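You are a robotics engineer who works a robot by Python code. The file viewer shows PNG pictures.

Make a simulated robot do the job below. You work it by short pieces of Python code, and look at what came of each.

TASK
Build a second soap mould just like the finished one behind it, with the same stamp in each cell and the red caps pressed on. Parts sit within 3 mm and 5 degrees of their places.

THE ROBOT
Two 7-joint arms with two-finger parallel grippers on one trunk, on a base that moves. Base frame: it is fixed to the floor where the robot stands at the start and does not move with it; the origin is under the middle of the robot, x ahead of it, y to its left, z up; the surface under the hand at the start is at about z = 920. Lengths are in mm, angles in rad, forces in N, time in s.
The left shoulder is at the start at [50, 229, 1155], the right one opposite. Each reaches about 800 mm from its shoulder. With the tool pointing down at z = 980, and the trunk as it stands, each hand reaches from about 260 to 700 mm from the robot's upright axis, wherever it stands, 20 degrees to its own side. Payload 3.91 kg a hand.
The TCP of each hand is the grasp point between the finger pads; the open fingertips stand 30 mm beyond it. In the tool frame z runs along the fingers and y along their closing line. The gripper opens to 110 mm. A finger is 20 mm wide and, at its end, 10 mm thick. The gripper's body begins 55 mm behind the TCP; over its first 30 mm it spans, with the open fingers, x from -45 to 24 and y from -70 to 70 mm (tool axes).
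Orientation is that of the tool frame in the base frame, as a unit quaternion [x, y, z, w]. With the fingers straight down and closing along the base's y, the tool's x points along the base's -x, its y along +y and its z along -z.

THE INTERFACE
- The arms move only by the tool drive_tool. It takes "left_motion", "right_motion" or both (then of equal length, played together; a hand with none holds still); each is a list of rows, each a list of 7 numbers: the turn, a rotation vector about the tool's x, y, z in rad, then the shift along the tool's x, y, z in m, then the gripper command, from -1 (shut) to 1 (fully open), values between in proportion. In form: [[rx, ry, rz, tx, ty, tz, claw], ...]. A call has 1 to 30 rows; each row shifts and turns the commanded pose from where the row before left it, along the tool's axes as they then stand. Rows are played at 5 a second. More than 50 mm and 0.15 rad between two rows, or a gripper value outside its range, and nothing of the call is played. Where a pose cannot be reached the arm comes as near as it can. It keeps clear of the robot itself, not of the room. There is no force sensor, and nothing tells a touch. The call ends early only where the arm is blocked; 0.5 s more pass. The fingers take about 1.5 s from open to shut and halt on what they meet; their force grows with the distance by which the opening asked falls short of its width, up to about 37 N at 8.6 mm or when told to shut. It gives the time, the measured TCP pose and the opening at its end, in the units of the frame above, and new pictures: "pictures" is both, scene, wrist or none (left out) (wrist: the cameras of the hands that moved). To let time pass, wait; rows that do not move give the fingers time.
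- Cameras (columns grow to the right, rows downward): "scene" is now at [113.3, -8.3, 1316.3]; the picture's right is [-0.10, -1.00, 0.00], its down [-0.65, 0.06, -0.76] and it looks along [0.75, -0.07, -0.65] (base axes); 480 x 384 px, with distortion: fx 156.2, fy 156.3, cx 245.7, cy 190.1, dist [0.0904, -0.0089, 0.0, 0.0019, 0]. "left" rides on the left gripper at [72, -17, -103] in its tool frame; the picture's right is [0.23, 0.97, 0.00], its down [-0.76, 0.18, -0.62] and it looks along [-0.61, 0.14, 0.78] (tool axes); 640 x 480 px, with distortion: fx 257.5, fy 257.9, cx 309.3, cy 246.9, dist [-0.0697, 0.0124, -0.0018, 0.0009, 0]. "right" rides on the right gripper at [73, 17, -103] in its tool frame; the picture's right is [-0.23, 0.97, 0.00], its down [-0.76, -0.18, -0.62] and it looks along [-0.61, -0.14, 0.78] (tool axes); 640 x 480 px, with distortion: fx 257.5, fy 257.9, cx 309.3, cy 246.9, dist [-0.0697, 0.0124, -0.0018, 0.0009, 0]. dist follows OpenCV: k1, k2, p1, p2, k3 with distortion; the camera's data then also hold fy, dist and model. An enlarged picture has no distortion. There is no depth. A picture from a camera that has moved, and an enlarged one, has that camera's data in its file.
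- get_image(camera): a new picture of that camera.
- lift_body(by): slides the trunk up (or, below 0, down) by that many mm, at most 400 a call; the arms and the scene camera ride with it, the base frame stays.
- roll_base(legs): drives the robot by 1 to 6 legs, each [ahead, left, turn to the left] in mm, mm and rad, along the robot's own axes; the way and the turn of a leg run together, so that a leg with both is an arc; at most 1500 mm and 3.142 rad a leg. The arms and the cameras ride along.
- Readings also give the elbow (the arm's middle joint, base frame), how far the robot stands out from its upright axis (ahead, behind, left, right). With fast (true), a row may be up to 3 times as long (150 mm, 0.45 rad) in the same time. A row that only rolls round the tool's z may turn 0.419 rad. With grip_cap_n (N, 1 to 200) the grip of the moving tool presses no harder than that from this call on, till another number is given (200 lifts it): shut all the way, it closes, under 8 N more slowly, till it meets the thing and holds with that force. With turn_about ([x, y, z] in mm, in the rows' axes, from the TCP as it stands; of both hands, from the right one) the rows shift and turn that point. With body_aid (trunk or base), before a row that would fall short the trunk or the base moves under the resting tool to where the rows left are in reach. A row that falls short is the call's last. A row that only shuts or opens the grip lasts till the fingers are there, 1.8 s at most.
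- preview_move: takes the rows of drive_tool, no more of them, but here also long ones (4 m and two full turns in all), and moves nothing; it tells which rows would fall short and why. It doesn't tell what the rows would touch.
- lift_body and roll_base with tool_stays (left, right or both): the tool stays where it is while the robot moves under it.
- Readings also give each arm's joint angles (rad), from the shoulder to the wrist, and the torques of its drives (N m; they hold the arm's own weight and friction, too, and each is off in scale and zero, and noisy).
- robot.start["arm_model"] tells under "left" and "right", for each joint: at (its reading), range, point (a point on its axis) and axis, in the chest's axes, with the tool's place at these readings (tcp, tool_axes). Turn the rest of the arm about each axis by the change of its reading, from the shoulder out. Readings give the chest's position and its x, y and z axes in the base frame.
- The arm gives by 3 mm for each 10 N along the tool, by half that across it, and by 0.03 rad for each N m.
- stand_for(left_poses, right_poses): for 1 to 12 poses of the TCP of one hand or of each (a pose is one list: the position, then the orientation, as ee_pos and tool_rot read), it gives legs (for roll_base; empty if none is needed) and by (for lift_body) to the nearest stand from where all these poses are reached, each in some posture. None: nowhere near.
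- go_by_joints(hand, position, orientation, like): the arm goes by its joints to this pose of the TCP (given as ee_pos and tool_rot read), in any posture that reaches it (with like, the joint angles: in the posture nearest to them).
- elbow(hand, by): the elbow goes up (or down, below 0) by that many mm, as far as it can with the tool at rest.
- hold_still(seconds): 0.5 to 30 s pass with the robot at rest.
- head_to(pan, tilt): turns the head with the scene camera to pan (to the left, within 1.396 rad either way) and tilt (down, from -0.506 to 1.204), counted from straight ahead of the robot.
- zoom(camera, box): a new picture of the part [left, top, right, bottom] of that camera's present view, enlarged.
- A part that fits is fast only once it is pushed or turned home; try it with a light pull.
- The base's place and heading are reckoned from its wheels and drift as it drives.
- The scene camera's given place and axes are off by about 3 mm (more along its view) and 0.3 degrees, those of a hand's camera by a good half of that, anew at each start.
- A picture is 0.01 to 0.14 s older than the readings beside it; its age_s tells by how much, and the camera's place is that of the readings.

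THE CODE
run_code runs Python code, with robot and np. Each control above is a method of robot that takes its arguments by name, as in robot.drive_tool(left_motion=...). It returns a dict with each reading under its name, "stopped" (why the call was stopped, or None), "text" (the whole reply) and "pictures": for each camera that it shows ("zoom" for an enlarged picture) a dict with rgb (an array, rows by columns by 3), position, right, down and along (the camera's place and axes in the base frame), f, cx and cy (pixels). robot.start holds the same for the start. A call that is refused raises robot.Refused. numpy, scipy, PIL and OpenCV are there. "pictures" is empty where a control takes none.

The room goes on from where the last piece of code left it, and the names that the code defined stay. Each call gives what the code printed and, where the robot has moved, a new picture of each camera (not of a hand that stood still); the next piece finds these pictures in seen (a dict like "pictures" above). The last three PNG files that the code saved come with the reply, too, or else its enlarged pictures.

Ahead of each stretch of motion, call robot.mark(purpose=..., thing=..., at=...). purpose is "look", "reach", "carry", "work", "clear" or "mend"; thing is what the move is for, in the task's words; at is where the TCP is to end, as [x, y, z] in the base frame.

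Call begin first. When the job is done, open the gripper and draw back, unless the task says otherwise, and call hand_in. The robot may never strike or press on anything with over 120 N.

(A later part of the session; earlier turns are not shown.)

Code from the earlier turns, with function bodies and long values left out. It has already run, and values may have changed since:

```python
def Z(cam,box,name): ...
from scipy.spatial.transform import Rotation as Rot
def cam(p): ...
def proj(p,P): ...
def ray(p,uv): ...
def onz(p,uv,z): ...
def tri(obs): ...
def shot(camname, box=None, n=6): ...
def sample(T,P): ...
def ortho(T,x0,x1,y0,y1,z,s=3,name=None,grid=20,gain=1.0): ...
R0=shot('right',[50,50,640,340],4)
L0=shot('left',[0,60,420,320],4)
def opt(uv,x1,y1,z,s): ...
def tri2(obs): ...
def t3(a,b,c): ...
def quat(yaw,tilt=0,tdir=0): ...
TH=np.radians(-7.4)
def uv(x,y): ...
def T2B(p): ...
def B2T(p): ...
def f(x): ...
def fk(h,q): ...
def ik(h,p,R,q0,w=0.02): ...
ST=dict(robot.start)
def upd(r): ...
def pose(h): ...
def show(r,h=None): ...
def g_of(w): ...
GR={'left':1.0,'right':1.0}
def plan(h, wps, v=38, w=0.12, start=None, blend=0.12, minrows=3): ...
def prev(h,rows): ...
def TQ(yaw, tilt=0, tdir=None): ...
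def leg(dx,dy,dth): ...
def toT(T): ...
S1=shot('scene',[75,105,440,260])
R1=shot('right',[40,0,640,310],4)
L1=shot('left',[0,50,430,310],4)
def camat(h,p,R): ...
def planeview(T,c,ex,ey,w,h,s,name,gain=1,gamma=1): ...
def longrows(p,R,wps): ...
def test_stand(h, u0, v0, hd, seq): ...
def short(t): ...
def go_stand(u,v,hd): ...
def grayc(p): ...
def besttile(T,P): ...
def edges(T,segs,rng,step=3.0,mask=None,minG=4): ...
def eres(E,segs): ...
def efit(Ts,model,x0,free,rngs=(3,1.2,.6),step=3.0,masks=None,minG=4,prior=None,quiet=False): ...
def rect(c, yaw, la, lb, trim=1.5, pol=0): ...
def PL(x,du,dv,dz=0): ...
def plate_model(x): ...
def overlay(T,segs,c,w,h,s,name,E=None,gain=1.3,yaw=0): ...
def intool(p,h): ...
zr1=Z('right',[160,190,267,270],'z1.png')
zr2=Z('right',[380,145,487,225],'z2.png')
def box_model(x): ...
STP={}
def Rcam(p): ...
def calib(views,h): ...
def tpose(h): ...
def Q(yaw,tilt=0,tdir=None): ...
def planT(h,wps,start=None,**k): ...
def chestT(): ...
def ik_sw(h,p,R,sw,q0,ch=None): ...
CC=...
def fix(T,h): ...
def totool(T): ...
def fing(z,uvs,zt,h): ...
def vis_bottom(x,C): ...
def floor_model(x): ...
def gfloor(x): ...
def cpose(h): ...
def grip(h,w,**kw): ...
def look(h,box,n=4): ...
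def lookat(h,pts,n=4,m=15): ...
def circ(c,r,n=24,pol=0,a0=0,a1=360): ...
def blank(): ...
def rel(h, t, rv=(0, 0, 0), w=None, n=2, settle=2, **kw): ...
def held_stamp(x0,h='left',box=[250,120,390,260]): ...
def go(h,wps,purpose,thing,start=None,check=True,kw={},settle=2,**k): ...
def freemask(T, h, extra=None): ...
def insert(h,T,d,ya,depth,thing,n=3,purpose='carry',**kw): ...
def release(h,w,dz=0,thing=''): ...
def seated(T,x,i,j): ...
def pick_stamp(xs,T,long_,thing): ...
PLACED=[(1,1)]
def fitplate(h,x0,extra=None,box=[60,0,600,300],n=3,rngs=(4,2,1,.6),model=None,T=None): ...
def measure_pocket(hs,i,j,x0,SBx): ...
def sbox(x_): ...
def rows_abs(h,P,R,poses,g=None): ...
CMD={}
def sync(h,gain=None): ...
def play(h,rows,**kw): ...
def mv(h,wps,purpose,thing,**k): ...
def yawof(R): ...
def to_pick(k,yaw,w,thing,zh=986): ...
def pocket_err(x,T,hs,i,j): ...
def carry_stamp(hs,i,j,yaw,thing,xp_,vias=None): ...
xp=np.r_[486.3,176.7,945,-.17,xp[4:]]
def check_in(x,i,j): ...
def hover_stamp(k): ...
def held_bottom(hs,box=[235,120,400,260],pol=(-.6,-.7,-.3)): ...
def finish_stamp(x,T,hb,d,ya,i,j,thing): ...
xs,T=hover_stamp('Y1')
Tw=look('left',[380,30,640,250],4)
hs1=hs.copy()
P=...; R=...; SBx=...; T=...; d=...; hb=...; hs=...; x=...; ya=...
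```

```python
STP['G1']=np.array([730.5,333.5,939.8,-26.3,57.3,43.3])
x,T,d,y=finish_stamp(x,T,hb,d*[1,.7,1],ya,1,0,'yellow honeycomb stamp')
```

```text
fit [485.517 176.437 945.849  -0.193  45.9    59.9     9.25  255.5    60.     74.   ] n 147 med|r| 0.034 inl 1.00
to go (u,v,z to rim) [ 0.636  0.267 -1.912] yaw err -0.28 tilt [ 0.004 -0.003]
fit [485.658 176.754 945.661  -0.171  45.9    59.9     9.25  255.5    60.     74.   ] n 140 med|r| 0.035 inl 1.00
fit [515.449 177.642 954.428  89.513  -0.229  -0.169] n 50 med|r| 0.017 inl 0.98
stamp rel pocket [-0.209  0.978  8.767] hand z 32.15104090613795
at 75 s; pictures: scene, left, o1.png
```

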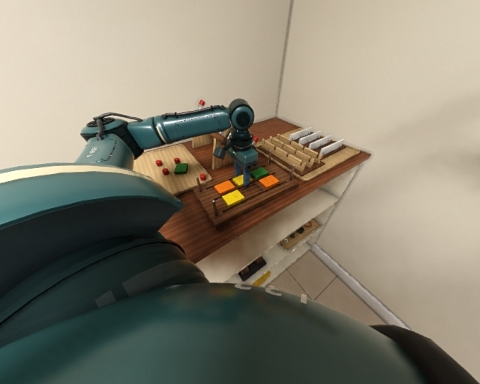

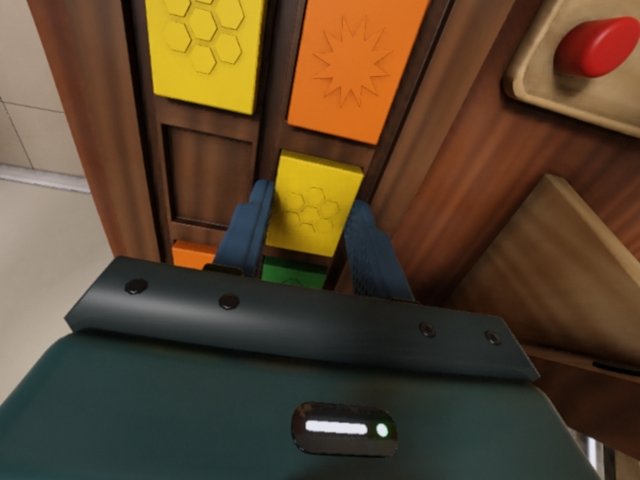

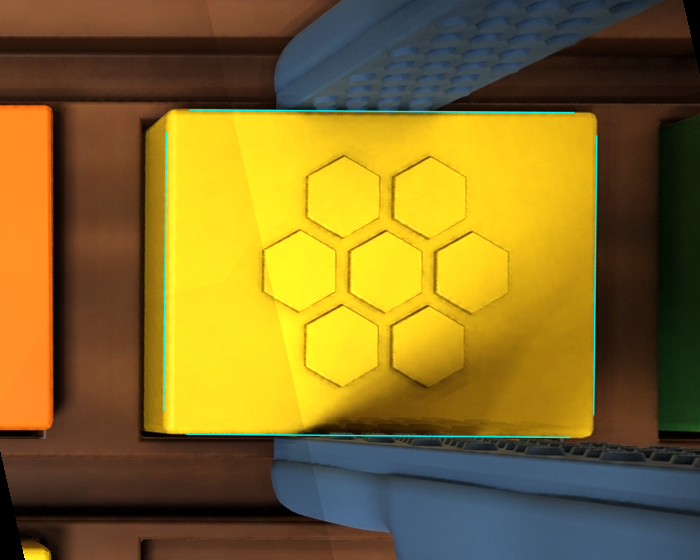

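```python
release('left',50,0.4,'yellow honeycomb stamp');PLACED.append((1,0))
P,R=CMD['left']
mv('left',[(P+[0,0,35],R,None),([517,200,1048],Q(-86),54),([535,270,1064],Q(-66),56),([620,338,1058],Q(-42),56),([725,333.5,1014],Q(-27),56),([730.5,333.5,988],Q(-26.3),56)],'reach','green leaf stamp')
xs,T=hover_stamp('G1')
```

```text
released 50.0
t 78.5 rows 16 err [ 0.315 -1.408  0.7  ] w 56.0 elbow [ 591.  600. 1168.] q [ 1.24  1.69 -1.2   1.56  1.61 -1.61  0.7 ] chest z 1154.3
   sync diff [ 0.819 -0.426  0.801] [0.11  0.174 0.09 ]
fit [727.206 335.663 939.929 -26.489  57.3    43.3  ] n 43 med|r| 0.006 inl 0.98
in tool [ 4.718 -0.598 48.986]
at 79 s; pictures: scene, left, o1.png
```

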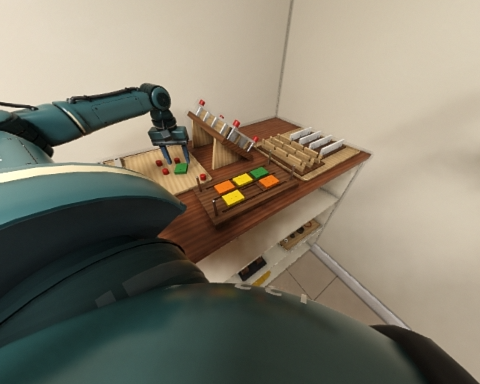

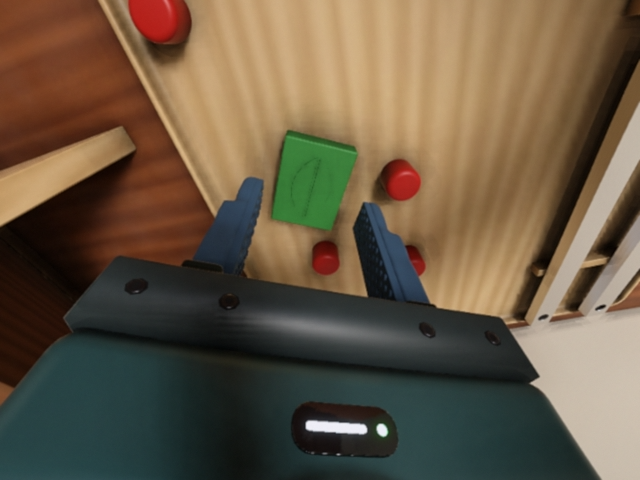

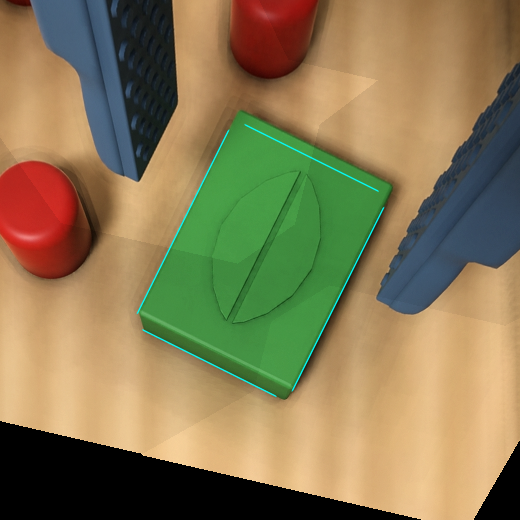

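```python
x0=xs.copy();x0[:2]+=3.5*np.array([np.cos(np.radians(xs[3])),np.sin(np.radians(xs[3]))])
xs,E=efit(T,box_model,x0,[0,1,2,3],rngs=(1,.6));assert len(E)>48
LC2=look('left',[110,0,640,300],4)
hs=pick_stamp(xs,T,False,'green leaf stamp');sync('left');hs1=hs.copy()
if 41<ST['left_width']<45 and abs(hs[2]-23)<2:
    P,R=CMD['left'];tg=PL(xp,-30,0)-Q(xp[3]-90).apply([hs[0],hs[1],0])+[-.3,-.1,0]
    mv('left',[(P+[0,0,40],R,None),([690,335,1050],Q(-32),None),([600,325,1066],Q(-50),None),([510,255,1064],Q(-75),None),([463,190,1045],Q(-89),None),([tg[0],tg[1],1016],Q(xp[3]-90),None),([tg[0],tg[1],xp[2]+hs[2]+13.8+5.5],Q(xp[3]-90),None)],'carry','green leaf stamp')
    x,T,hs,d,ya,SBx=measure_pocket(hs,-1,0,xp,[((-31,-24,21),(31,24,39))])
    hs0=(hs+hs1)/2;hs0[1]=-.45
    hb=held_bottom(hs0,pol=(.3,-.95,0));d,ya=pocket_err(x,T,hb,-1,0)
    overlay(T,[],PL(x,-30,0),100,80,7,'o2.png',gain=1.6)
```

```text
fit [730.51  334.161 939.369 -26.169  57.3    43.3  ] n 45 med|r| 0.064 inl 0.93
Traceback (most recent call last):
  File "code53", line 3, in <module>
    xs,E=efit(T,box_model,x0,[0,1,2,3],rngs=(1,.6));assert len(E)>48
                                                           ^^^^^^^^^
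AssertionError
at 79 s; pictures: none, as the robot has not moved
```

```python
LC2=look('left',[110,0,640,300],4)
hs=pick_stamp(xs,T,False,'green leaf stamp');sync('left');hs1=hs.copy()
if 41<ST['left_width']<45 and abs(hs[2]-23)<2:
    P,R=CMD['left'];tg=PL(xp,-30,0)-Q(xp[3]-90).apply([hs[0],hs[1],0])+[-.3,-.1,0]
    mv('left',[(P+[0,0,40],R,None),([690,335,1050],Q(-32),None),([600,325,1066],Q(-50),None),([510,255,1064],Q(-75),None),([463,190,1045],Q(-89),None),([tg[0],tg[1],1016],Q(xp[3]-90),None),([tg[0],tg[1],xp[2]+hs[2]+13.8+5.5],Q(xp[3]-90),None)],'carry','green leaf stamp')
    x,T,hs,d,ya,SBx=measure_pocket(hs,-1,0,xp,[((-31,-24,21),(31,24,39))])
    hs0=(hs+hs1)/2;hs0[1]=-.45
    hb=held_bottom(hs0,pol=(.3,-.95,0));d,ya=pocket_err(x,T,hb,-1,0)
    overlay(T,[],PL(x,-30,0),100,80,7,'o2.png',gain=1.6)
```

```text
move [ 1.089 -0.486 27.036] yaw -0.04389986650912192
w 43.3
fit [-0.378 -0.276 23.435 -0.345  0.     0.   ] n 46 med|r| 0.057 inl 0.89
   sync diff [0.877 1.066 1.152] [-0.011  0.007  0.025]
t 83.6 rows 17 err [0.715 0.068 0.065] w 43.3 elbow [ 603.  435. 1128.] q [ 1.31  1.13 -1.2   2.03  1.53 -1.74  0.58] chest z 1157.9
   sync diff [-0.096 -0.258 -0.103] [-0.106  0.071 -0.089]
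fit [485.625 176.801 944.83   -0.037  45.9    59.9     9.25  255.5    60.     74.   ] n 140 med|r| 0.048 inl 0.91
fit [-0.289 -0.251 23.217 -0.13   0.     0.   ] n 46 med|r| 0.066 inl 0.93
to go (u,v,z to rim) [ 0.493  0.757 -5.618] yaw err -0.05 tilt [ 0.    -0.004]
fit [-0.306 -0.45  23.326 -0.238  0.     0.   ] n 11 med|r| 0.039 inl 1.00
to go (u,v,z to rim) [ 0.692  0.774 -5.509] yaw err 0.06 tilt [ 0.    -0.004]
at 84 s; pictures: scene, left, o1.png, o2.png
```

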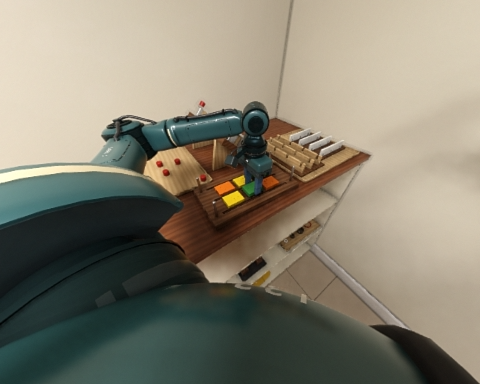

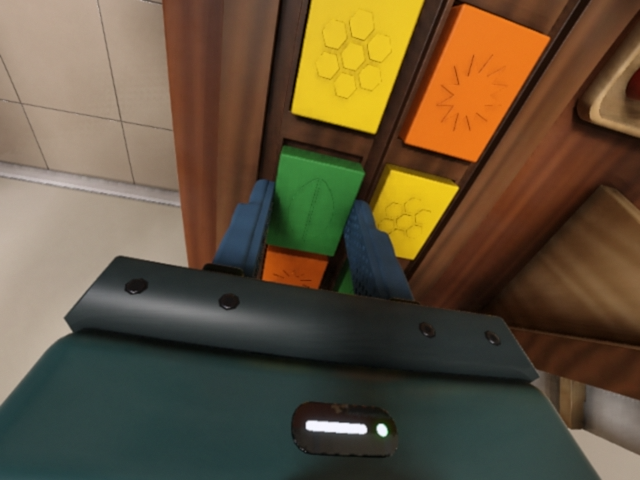

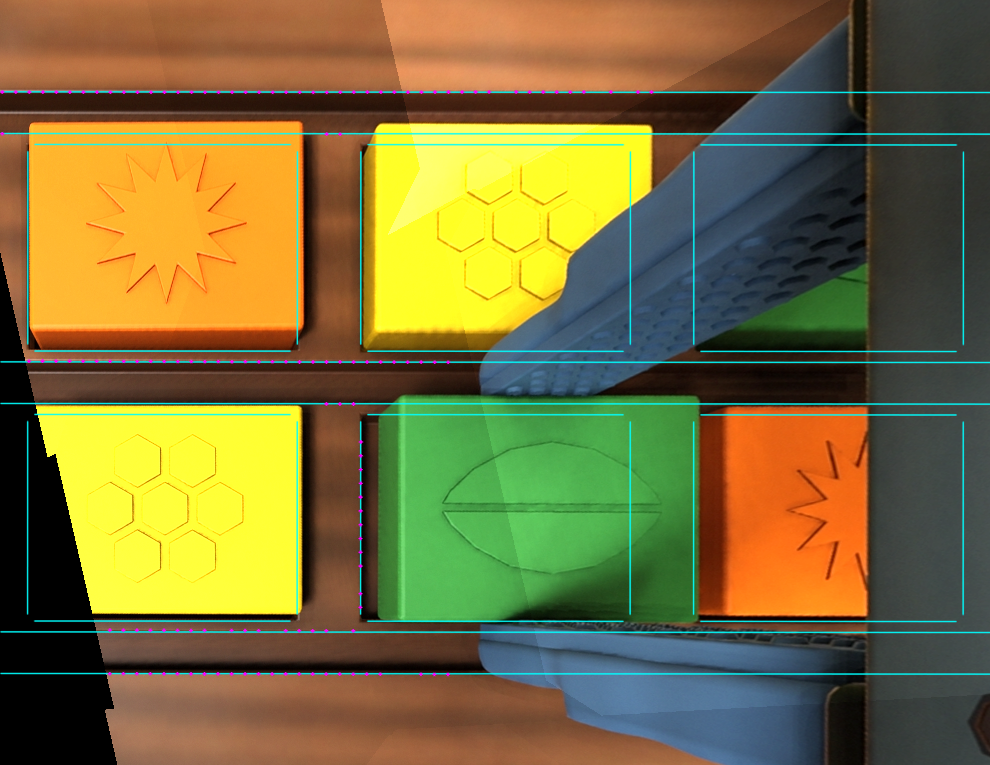

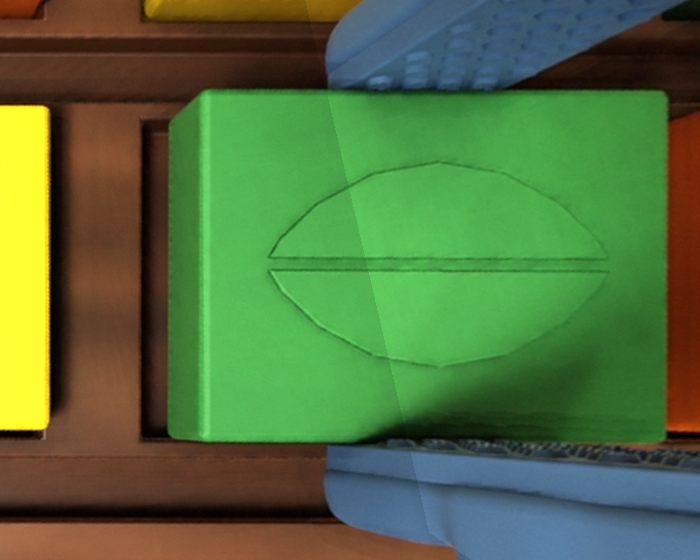

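```python
x,T,d,y=finish_stamp(x,T,hb,d*[.8,.6,1],ya,-1,0,'green leaf stamp')
```

```text
fit [485.312 176.802 944.749  -0.161  45.9    59.9     9.25  255.5    60.     74.   ] n 108 med|r| 0.023 inl 0.98
to go (u,v,z to rim) [-0.159  0.184 -1.139] yaw err 0.17 tilt [ 0.001 -0.   ]
fit [484.94  176.804 945.235  -0.31   45.9    59.9     9.25  255.5    60.     74.   ] n 112 med|r| 0.031 inl 0.98
fit [455.191 175.871 954.039  89.84    0.735  -0.079] n 53 med|r| 0.034 inl 0.96
stamp rel pocket [ 0.251 -1.095  8.805] hand z 31.21646217589489
at 86 s; pictures: scene, left, o1.png
```

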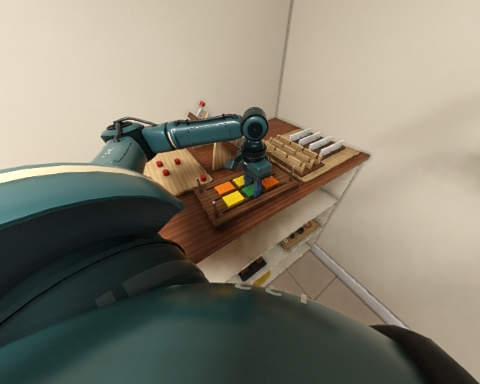

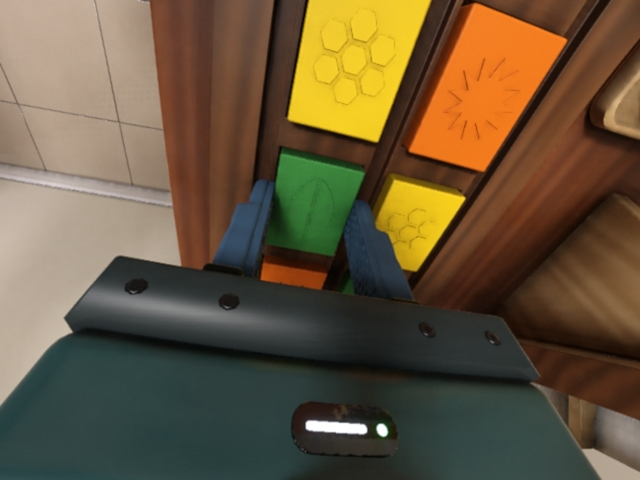

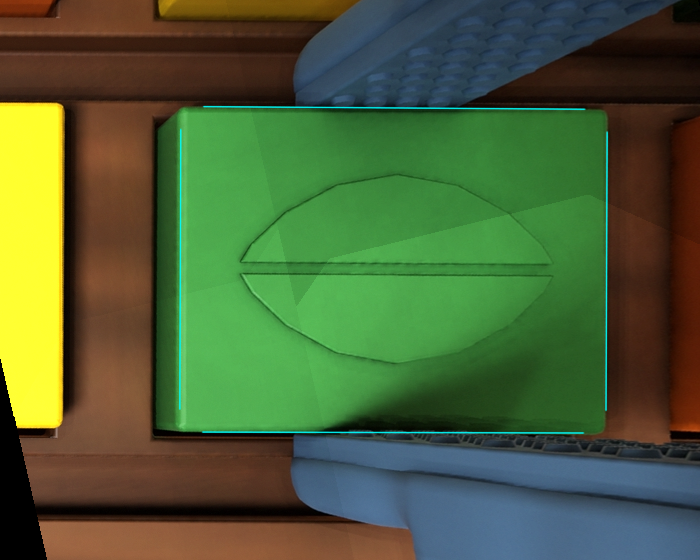

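```python
CC['right']['d']=np.array([2.6,-4.2,1.0])
R1f=fix(toT(R1),'right');R0f=fix(toT(R0),'right');L1f=fix(toT(L1),'left');L0f=fix(toT(L0),'left')
xr,_=efit(R1f,plate_model,np.r_[481,170.6,945.5,-1.27,xp[4:]],[0,1,2,3],rngs=(2,.8,.6))
print(R1f[0]['position'],L0f[0]['position'])
ortho(R1f,400,720,-400,-30,975,3.5,'o1.png',20,1.1);
planeview(L0f,np.array([553,-58,955.]),np.array([1,0,0.]),np.array([0,0,1.]),300,90,4.5,'o2.png',1.2);
planeview(toT(S1),np.array([472,-286,955.]),np.array([0,-1,0.]),np.array([0,0,1.]),200,90,6,'o3.png',1.1);
```

```text
fit [481.083 170.654 943.687  -1.271  45.9    59.9     9.25  255.5    60.     74.   ] n 804 med|r| 0.048 inl 1.00
[ 374.43    15.503 1288.496] [ 228.729  162.463 1307.899]
at 86 s; pictures: o1.png, o2.png, o3.png
```

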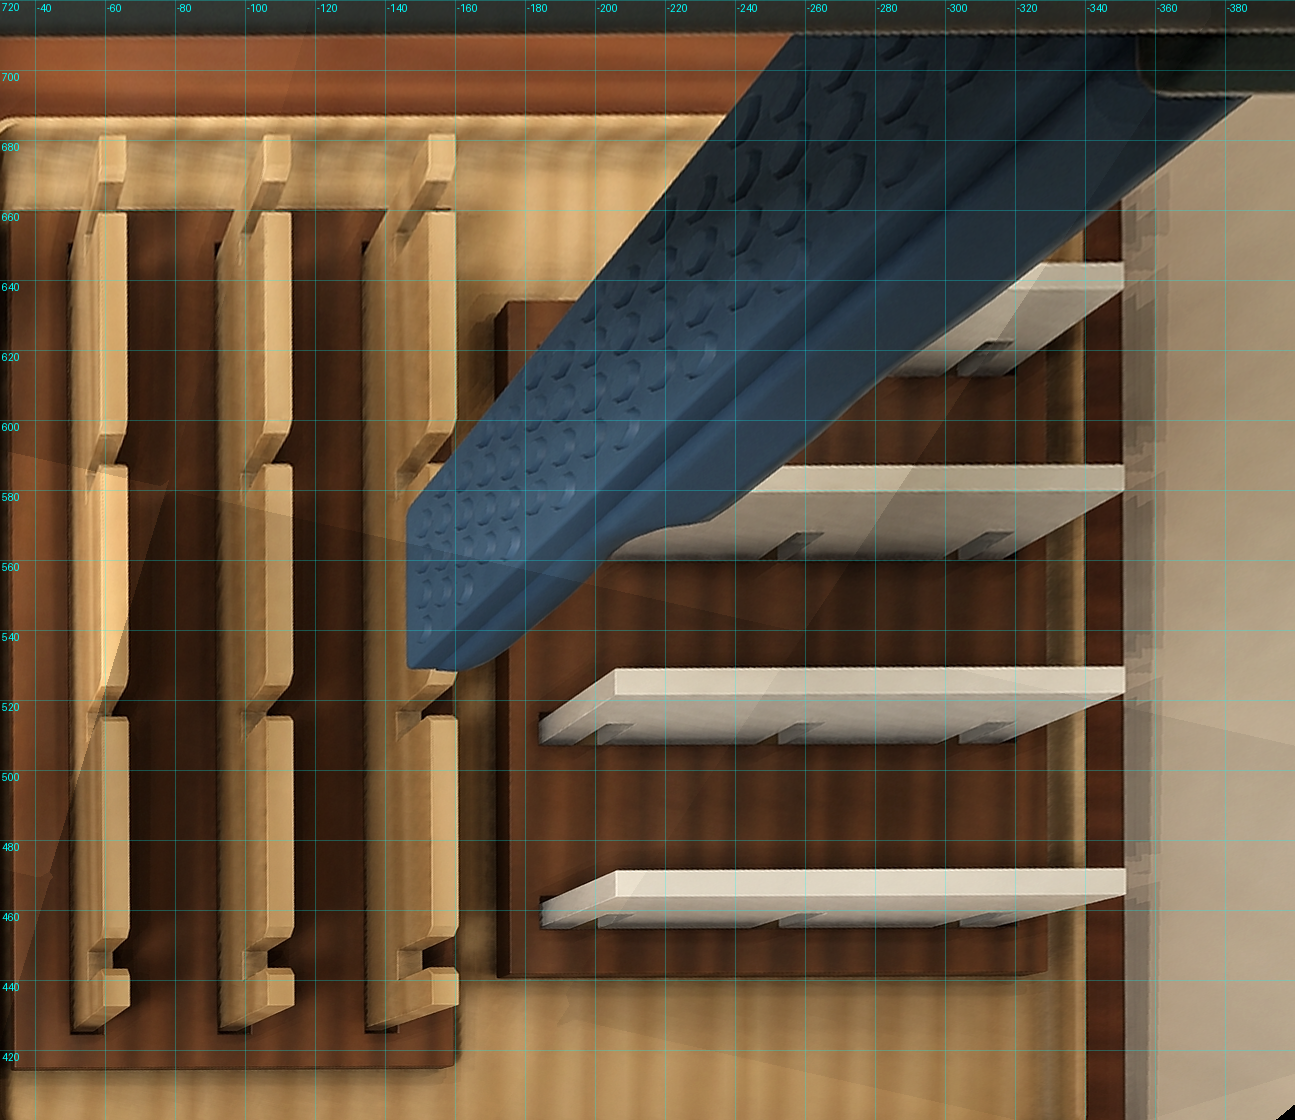

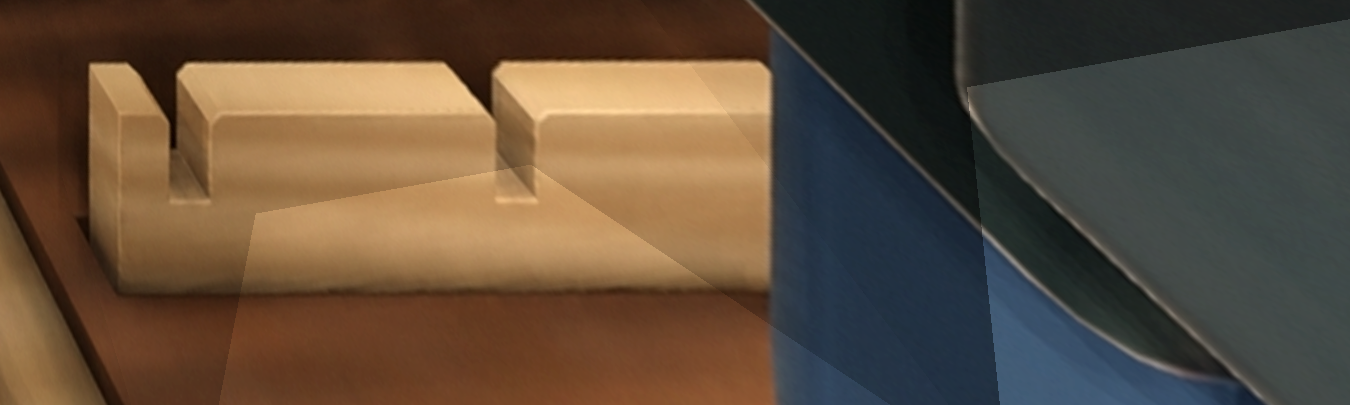

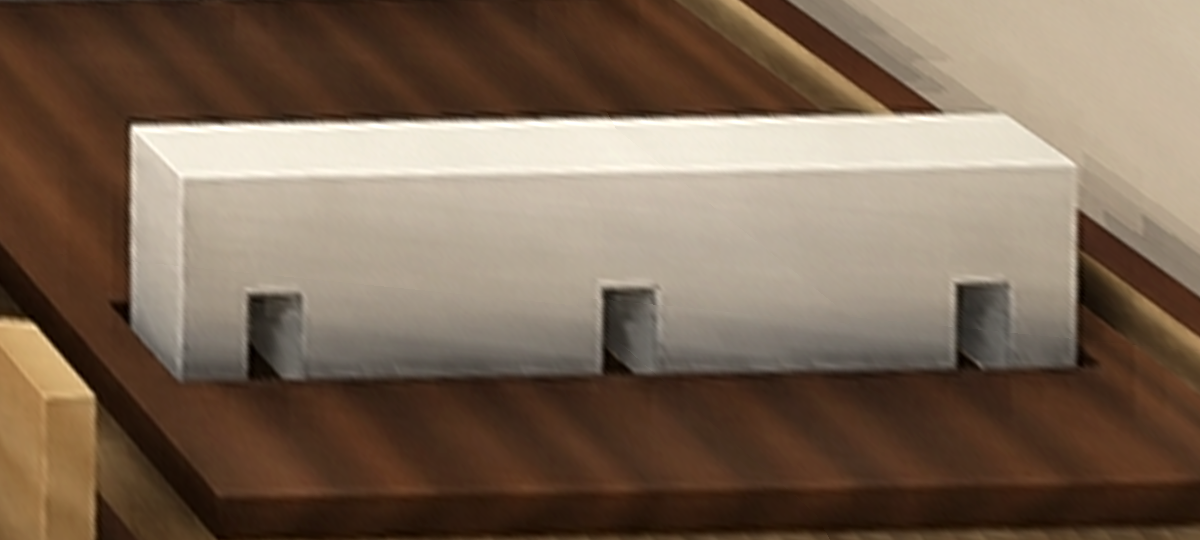

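```python
seq=[(555,-64,1070,0),(561,-64,971,0),(561,-64,1060,0),(543,171,1070,-91),(543,171,990,-91),(543,171,1060,-91),(561,-161,1030,0),(561,-161,971,0),(561,-161,1060,0),(421,171,1070,-91),(421,171,990,-91)]
print(short(test_stand('right',55,200,0,seq)))
seq=[(555,-64,1070,0),(470,-257,1030,-90),(470,-257,971,-90),(470,-257,1070,-90),(453,283,1070,-1),(453,283,990,-1),(453,283,1070,-1),(648,-257,1030,-90),(648,-257,971,-90),(648,-257,1040,-90),(451,60,1070,-1),(451,60,990,-1)]
print(short(test_stand('right',55,200,0,seq)))
ch=(np.array([55,200,1155.]),Rot.identity())
for n,p,yw in(('wood3',[561,-161,971],0),('white1',[470,-257,971],-90),('white4',[648,-257,971],-90),('groove near',[421,171,990],-91),('slotL',[453,283,990],-1),('slotR',[453,60,990],-1)):
    for sw in(-60,-80,-100):
        q,m,e,el=ik_sw('right',p,Q(yw),sw,np.array([1.7,.7,-1.5,1.6,-1.4,1.6,-1.5]),ch);print(n,sw,q.round(2),'margin %.2f j%d'%(m.min(),m.argmin()+1),round(e,3),el.round())
```

```text
every row is in reach
every row is in reach
wood3 -60 [ 2.13  0.87 -2.41  1.49 -1.17  1.23 -2.74] margin 0.15 j3 0.0 [ 292. -257. 1254.]
wood3 -80 [ 1.8   1.   -1.89  1.49 -1.44  1.46 -2.67] margin 0.33 j7 0.0 [ 286. -279. 1192.]
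wood3 -100 [ 1.37  1.   -1.26  1.49 -1.69  1.7  -2.67] margin 0.31 j6 0.0 [ 287. -279. 1125.]
white1 -60 [ 2.61  1.11 -2.92  1.71 -1.2   1.19 -1.33] margin -0.36 j3 0.0 [ 193. -305. 1267.]
white1 -80 [ 2.23  1.34 -2.33  1.71 -1.45  1.45 -1.27] margin 0.24 j3 0.0 [ 180. -328. 1196.]
white1 -100 [ 0.99  1.35 -0.87  1.71 -1.67  1.71 -1.26] margin 0.29 j6 0.0 [ 181. -328. 1120.]
white4 -60 [ 1.79  0.68 -2.21  0.67 -1.07  1.41 -1.67] margin 0.36 j3 0.0 [ 353. -210. 1199.]
white4 -80 [ 1.66  0.72 -1.79  0.67 -1.4   1.52 -1.63] margin 0.48 j6 0.0 [ 350. -219. 1172.]
white4 -100 [ 1.51  0.72 -1.36  0.67 -1.73  1.64 -1.63] margin 0.37 j6 0.0 [ 350. -219. 1144.]
groove near -60 [ 2.06  0.31 -1.99  1.95 -1.21  1.18 -0.08] margin 0.56 j4 0.0 [ 375. -106. 1288.]
groove near -80 [ 1.77  0.38 -1.69  1.95 -1.42  1.46 -0.  ] margin 0.55 j6 0.0 [ 395. -127. 1210.]
groove near -100 [ 1.46  0.37 -1.37  1.95 -1.61  1.75  0.01] margin 0.25 j6 0.0 [ 399. -124. 1126.]
slotL -60 [ 1.96 -0.04 -1.92  1.53 -1.14  1.25 -1.7 ] margin 0.36 j2 0.0 [ 394.    1. 1266.]
slotL -80 [ 1.73  0.02 -1.66  1.53 -1.41  1.49 -1.63] margin 0.42 j2 0.0 [ 412.  -14. 1202.]
slotL -100 [ 1.49  0.01 -1.41  1.53 -1.66  1.73 -1.62] margin 0.28 j6 0.0 [ 414.  -12. 1134.]
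slotR -60 [ 2.15  0.6  -2.18  2.01 -1.22  1.17 -1.93] margin 0.39 j3 0.0 [ 332. -192. 1291.]
slotR -80 [ 1.82  0.72 -1.77  2.01 -1.42  1.46 -1.86] margin 0.50 j4 0.0 [ 344. -219. 1211.]
slotR -100 [ 1.43  0.71 -1.32  2.01 -1.6   1.76 -1.84] margin 0.25 j6 0.0 [ 350. -217. 1125.]
at 86 s; pictures: scene
```

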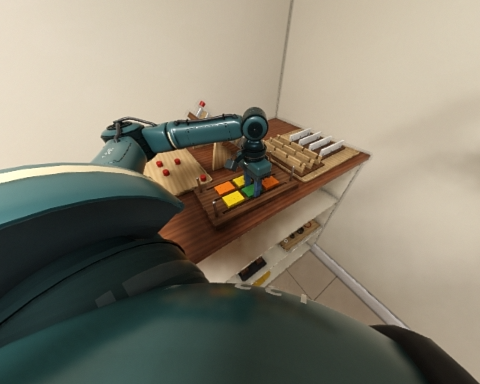

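```python
release('left',50,0.3,'green leaf stamp');PLACED.append((-1,0))
P,R=CMD['left']
rl=planT('left',[(P+[0,0,30],R,None),(P+[0,0,105],R,36)],start=CMD['left'],v=20)
x_,y_,th=ST['robot x, y, heading'];Rb=Rot.from_euler('z',th-TH);b0=B2T([x_,y_,0])
rr=planT('right',[(Rb.apply([500,-262,1062])+b0,Rb*Q(0),30)],v=35,w=.1)
n=max(len(rl),len(rr));rl+=[[0,0,0,0,0,0,rl[-1][6]]]*(n-len(rl));rr+=[[0,0,0,0,0,0,rr[-1][6]]]*(n-len(rr))
t=robot.preview_move(left_motion=rl,right_motion=rr)['text'];print(n,t)
if t.startswith('every'):
    robot.mark(purpose='clear',thing='stamps',at=T2B(P+[0,0,105]).tolist())
    r=upd(robot.drive_tool(left_motion=rl,right_motion=rr));GR['left']=rl[-1][6];GR['right']=rr[-1][6];show(r);CMD.clear()
    Tl=look('left',[100,30,560,290],3)
    xq,E=efit(Tl,plate_model,xp,[0,1,2,3],rngs=(3,1.5,.6))
    for i in(-1,1):
        for j in(-1,0,1):
            yv,E=efit([Tl],box_model,np.r_[PL(xq,30*i,74*j,8.5),xq[3]+90,57.3,43.3],[0,1,2,3],rngs=(1.2,.6),quiet=True);print(i,j,yv[:3]-PL(xq,30*i,74*j),round(yv[3]-xq[3]-90,2),len(E))
    overlay(Tl,[],xq[:3],300,170,4,'o1.png')
```

```text
released 49.8
8 every row is in reach
stopped: None t 88.7
left [ 475.5  117.9 1083.5] yaw,ry,rx [-97.704   0.011  -0.162] w 36.0 elbow [650.4, 338.7, 1167.0] q [1.627, 1.093, -1.239, 1.957, 1.745, -1.911, 0.604]
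right [ -51.3  -67.8 1060.7] yaw,ry,rx [-81.078   0.013   0.162] w 29.6 elbow [-270.3, 130.8, 1206.2] q [1.813, 0.845, -1.614, 1.573, -1.405, 1.712, -2.4]
base [127.0, 467.8, -1.41] out [546.0, 295.0, 563.0, 511.0] chest [127.4, 465.2, 1154.4]
fit [486.07  175.675 944.451  -0.298  45.9    59.9     9.25  255.5    60.     74.   ] n 383 med|r| 0.059 inl 0.96
-1 -1 [0.674 1.763 9.601] 0.12 38
-1 0 [0.124 0.503 9.48 ] -0.0 49
-1 1 [ 0.415 -0.795 11.105] 0.12 44
1 -1 [-0.008  0.913  9.71 ] 0.11 33
1 0 [-0.751  0.648  9.905] -0.23 58
1 1 [-0.313 -1.038  9.89 ] 0.34 58
at 89 s; pictures: scene, right, left, o1.png
```

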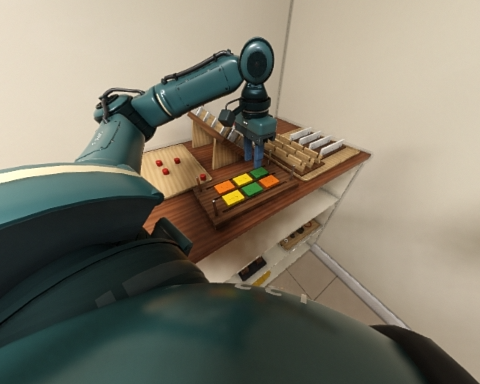

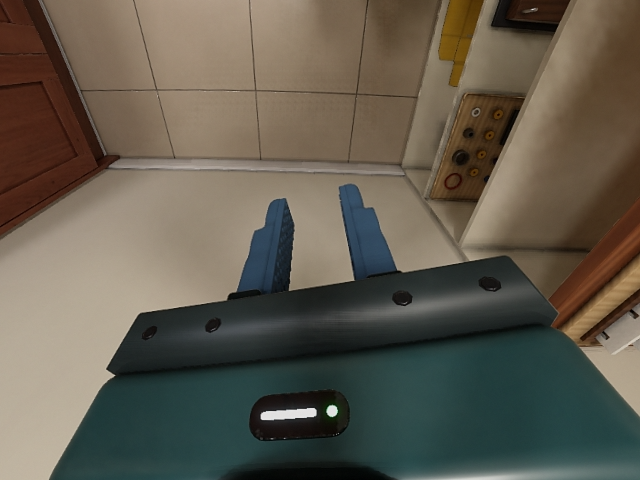

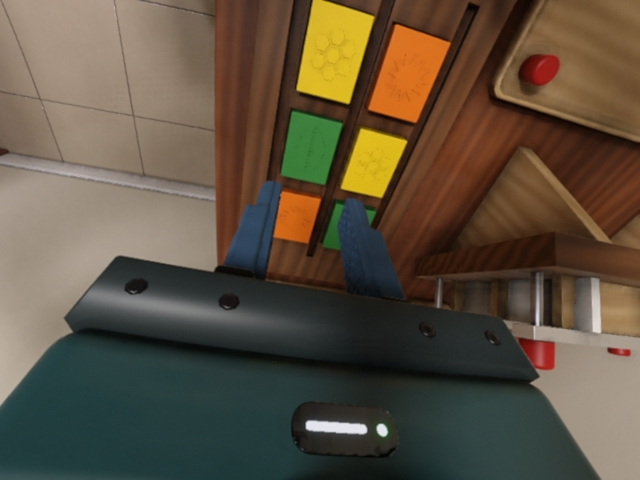

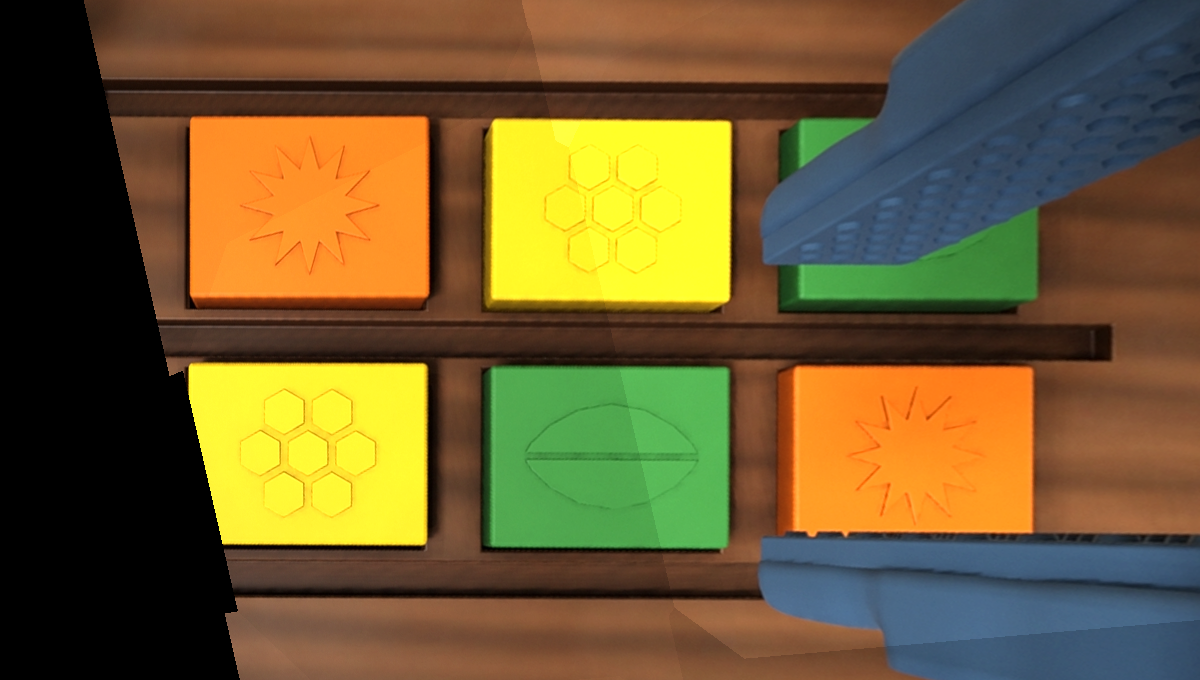

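```python
robot.mark(purpose='reach',thing='wooden long strip',at=T2B([555,-62,1062]).tolist())
r=go_stand(53,200,0);show(r)
r=upd(robot.head_to(pan=-0.15,tilt=0.75))
print(B2T([*ST['robot x, y, heading'][:2],0]),np.degrees(ST['robot x, y, heading'][2]-TH),tpose('right')[0],tpose('left')[0])
```

```text
leg [168.57826065458445, -248.982993207715, 1.2808456353524196]
stopped: None t 92.3
left [ 517.5  422.6 1083.1] yaw,ry,rx [-24.486  -0.088  -0.136] w 36.0 elbow [354.2, 654.3, 1165.6] q [1.627, 1.093, -1.239, 1.957, 1.744, -1.911, 0.602]
right [ 539.2 -135.2 1060.6] yaw,ry,rx [-8.147  0.114  0.008] w 29.6 elbow [284.9, -287.9, 1205.0] q [1.813, 0.843, -1.614, 1.573, -1.405, 1.712, -2.4]
base [84.5, 193.3, -0.139] out [546.0, 295.0, 563.0, 511.0] chest [82.0, 191.3, 1154.1]
[ 58.913 202.474   0.   ] -0.5641133523184427 [ 552.359  -64.899 1060.5  ] [ 458.985  485.559 1083.1  ]
at 94 s; pictures: scene, right, left
```

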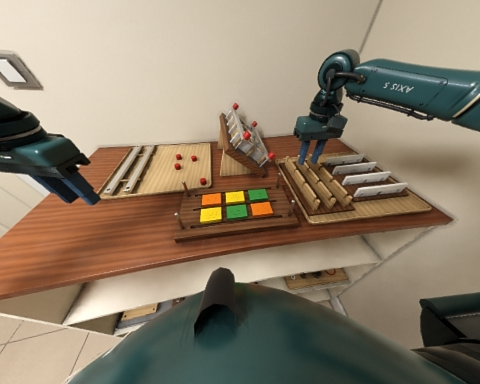

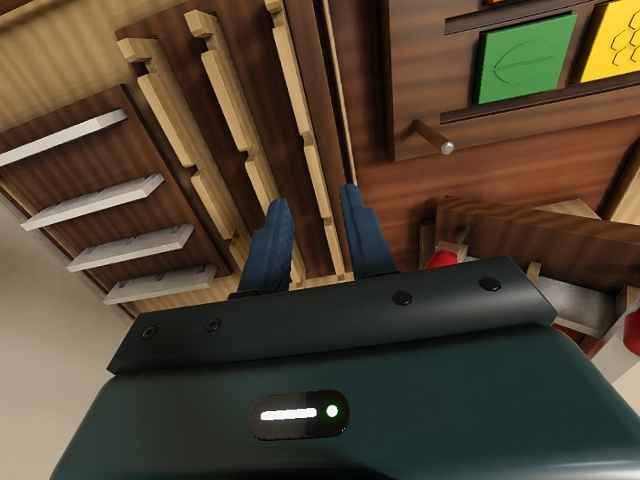

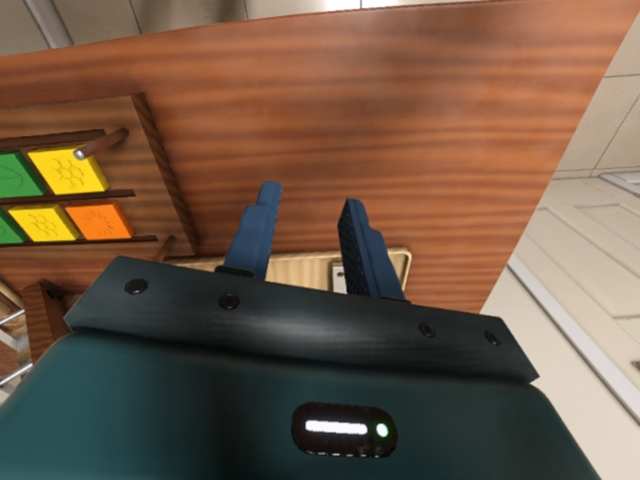

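```python
R3raw=toT(shot('right',[0,0,640,300],4));R3=fix(R3raw,'right');print(R3[0]['P'],tpose('right')[0])
zr3=Z('right',[255,165,375,255],'z1.png')
ortho(R3,410,700,-380,130,970,2.7,'o1.png',20,1.1);
S3=toT(shot('scene',[160,150,320,250],6))
```

```text
[ 552.587  -66.582 1061.048] [ 552.359  -64.899 1060.5  ]
at 94 s; pictures: z1.png, o1.png
```

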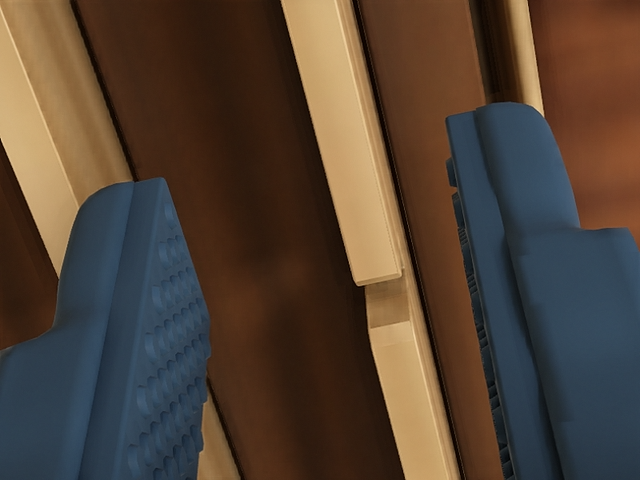

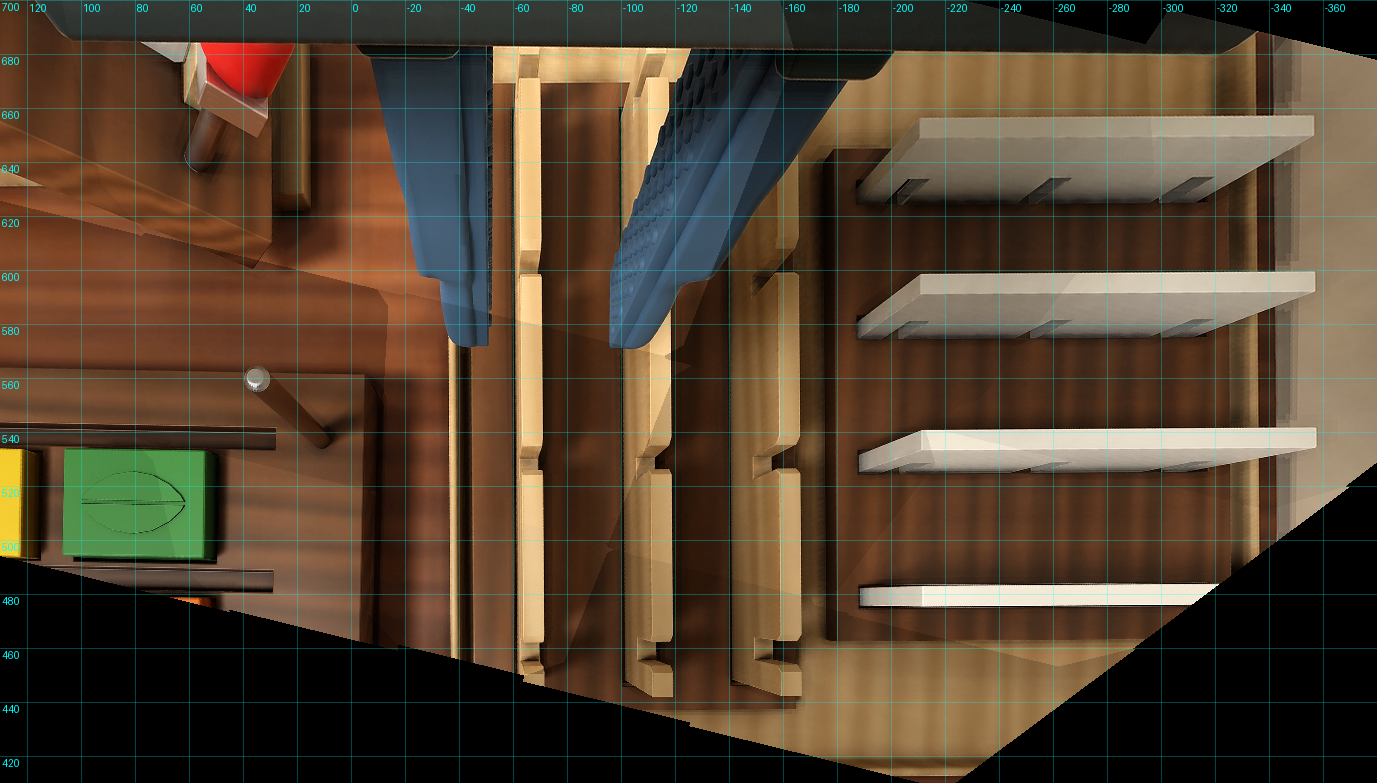

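```python
CC['right']['d']=np.zeros(3)
for zt in(28,29,30,31):
    A=fing(zr1,[(378,133),(453,282)],zt,'right');B=fing(zr2,[(179,172),(176,343)],zt,'right');C=fing(zr3,[(164,177),(446,116)],zt,'right')
    print(zt,A[:,:2].ravel(),B[:,:2].ravel(),C[:,:2].ravel(),'dw',(B[0,1]-A[0,1])-(C[1,1]-C[0,1]),'centre',np.r_[A,B][:,:2].mean(0),C[:,1].mean())
print(109.9-29.6)
CC['right']['d']=np.array([2.6,-4.2,1.0]);R3=fix(R3raw,'right')
planeview(R3,np.array([520,-159,950.]),np.array([1,0,0.]),np.array([0,0,1.]),180,80,7.5,'o1.png',1.4);
planeview(R3,np.array([652,-286,950.]),np.array([0,-1,0.]),np.array([0,0,1.]),180,80,7.5,'o2.png',1.4);
planeview(R3,np.array([560,-115,967.]),np.array([1,0,0.]),np.array([0,1,0.]),270,120,5,'o3.png',1.2);
```

```text
28 [  8.187 -50.224 -11.207 -50.387] [  7.817  58.951 -10.73   58.908] [  7.975 -10.924   8.067  19.753] dw 78.49710088736973 centre [-1.483  4.312] 4.414767119842361
29 [  7.7   -50.742 -11.841 -50.907] [  7.328  59.26  -11.36   59.217] [  7.487 -11.144   7.579  19.766] dw 79.09177589409222 centre [-2.043  4.207] 4.310712325295713
30 [  7.214 -51.26  -12.474 -51.426] [  6.838  59.569 -11.99   59.526] [  6.999 -11.364   7.092  19.778] dw 79.6864509008147 centre [-2.603  4.102] 4.206657530749064
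31 [  6.727 -51.778 -13.107 -51.945] [  6.349  59.878 -12.619  59.835] [  6.511 -11.585   6.605  19.79 ] dw 80.28112590753722 centre [-3.163  3.998] 4.102602736202414
80.30000000000001
at 94 s; pictures: o1.png, o2.png, o3.png
```

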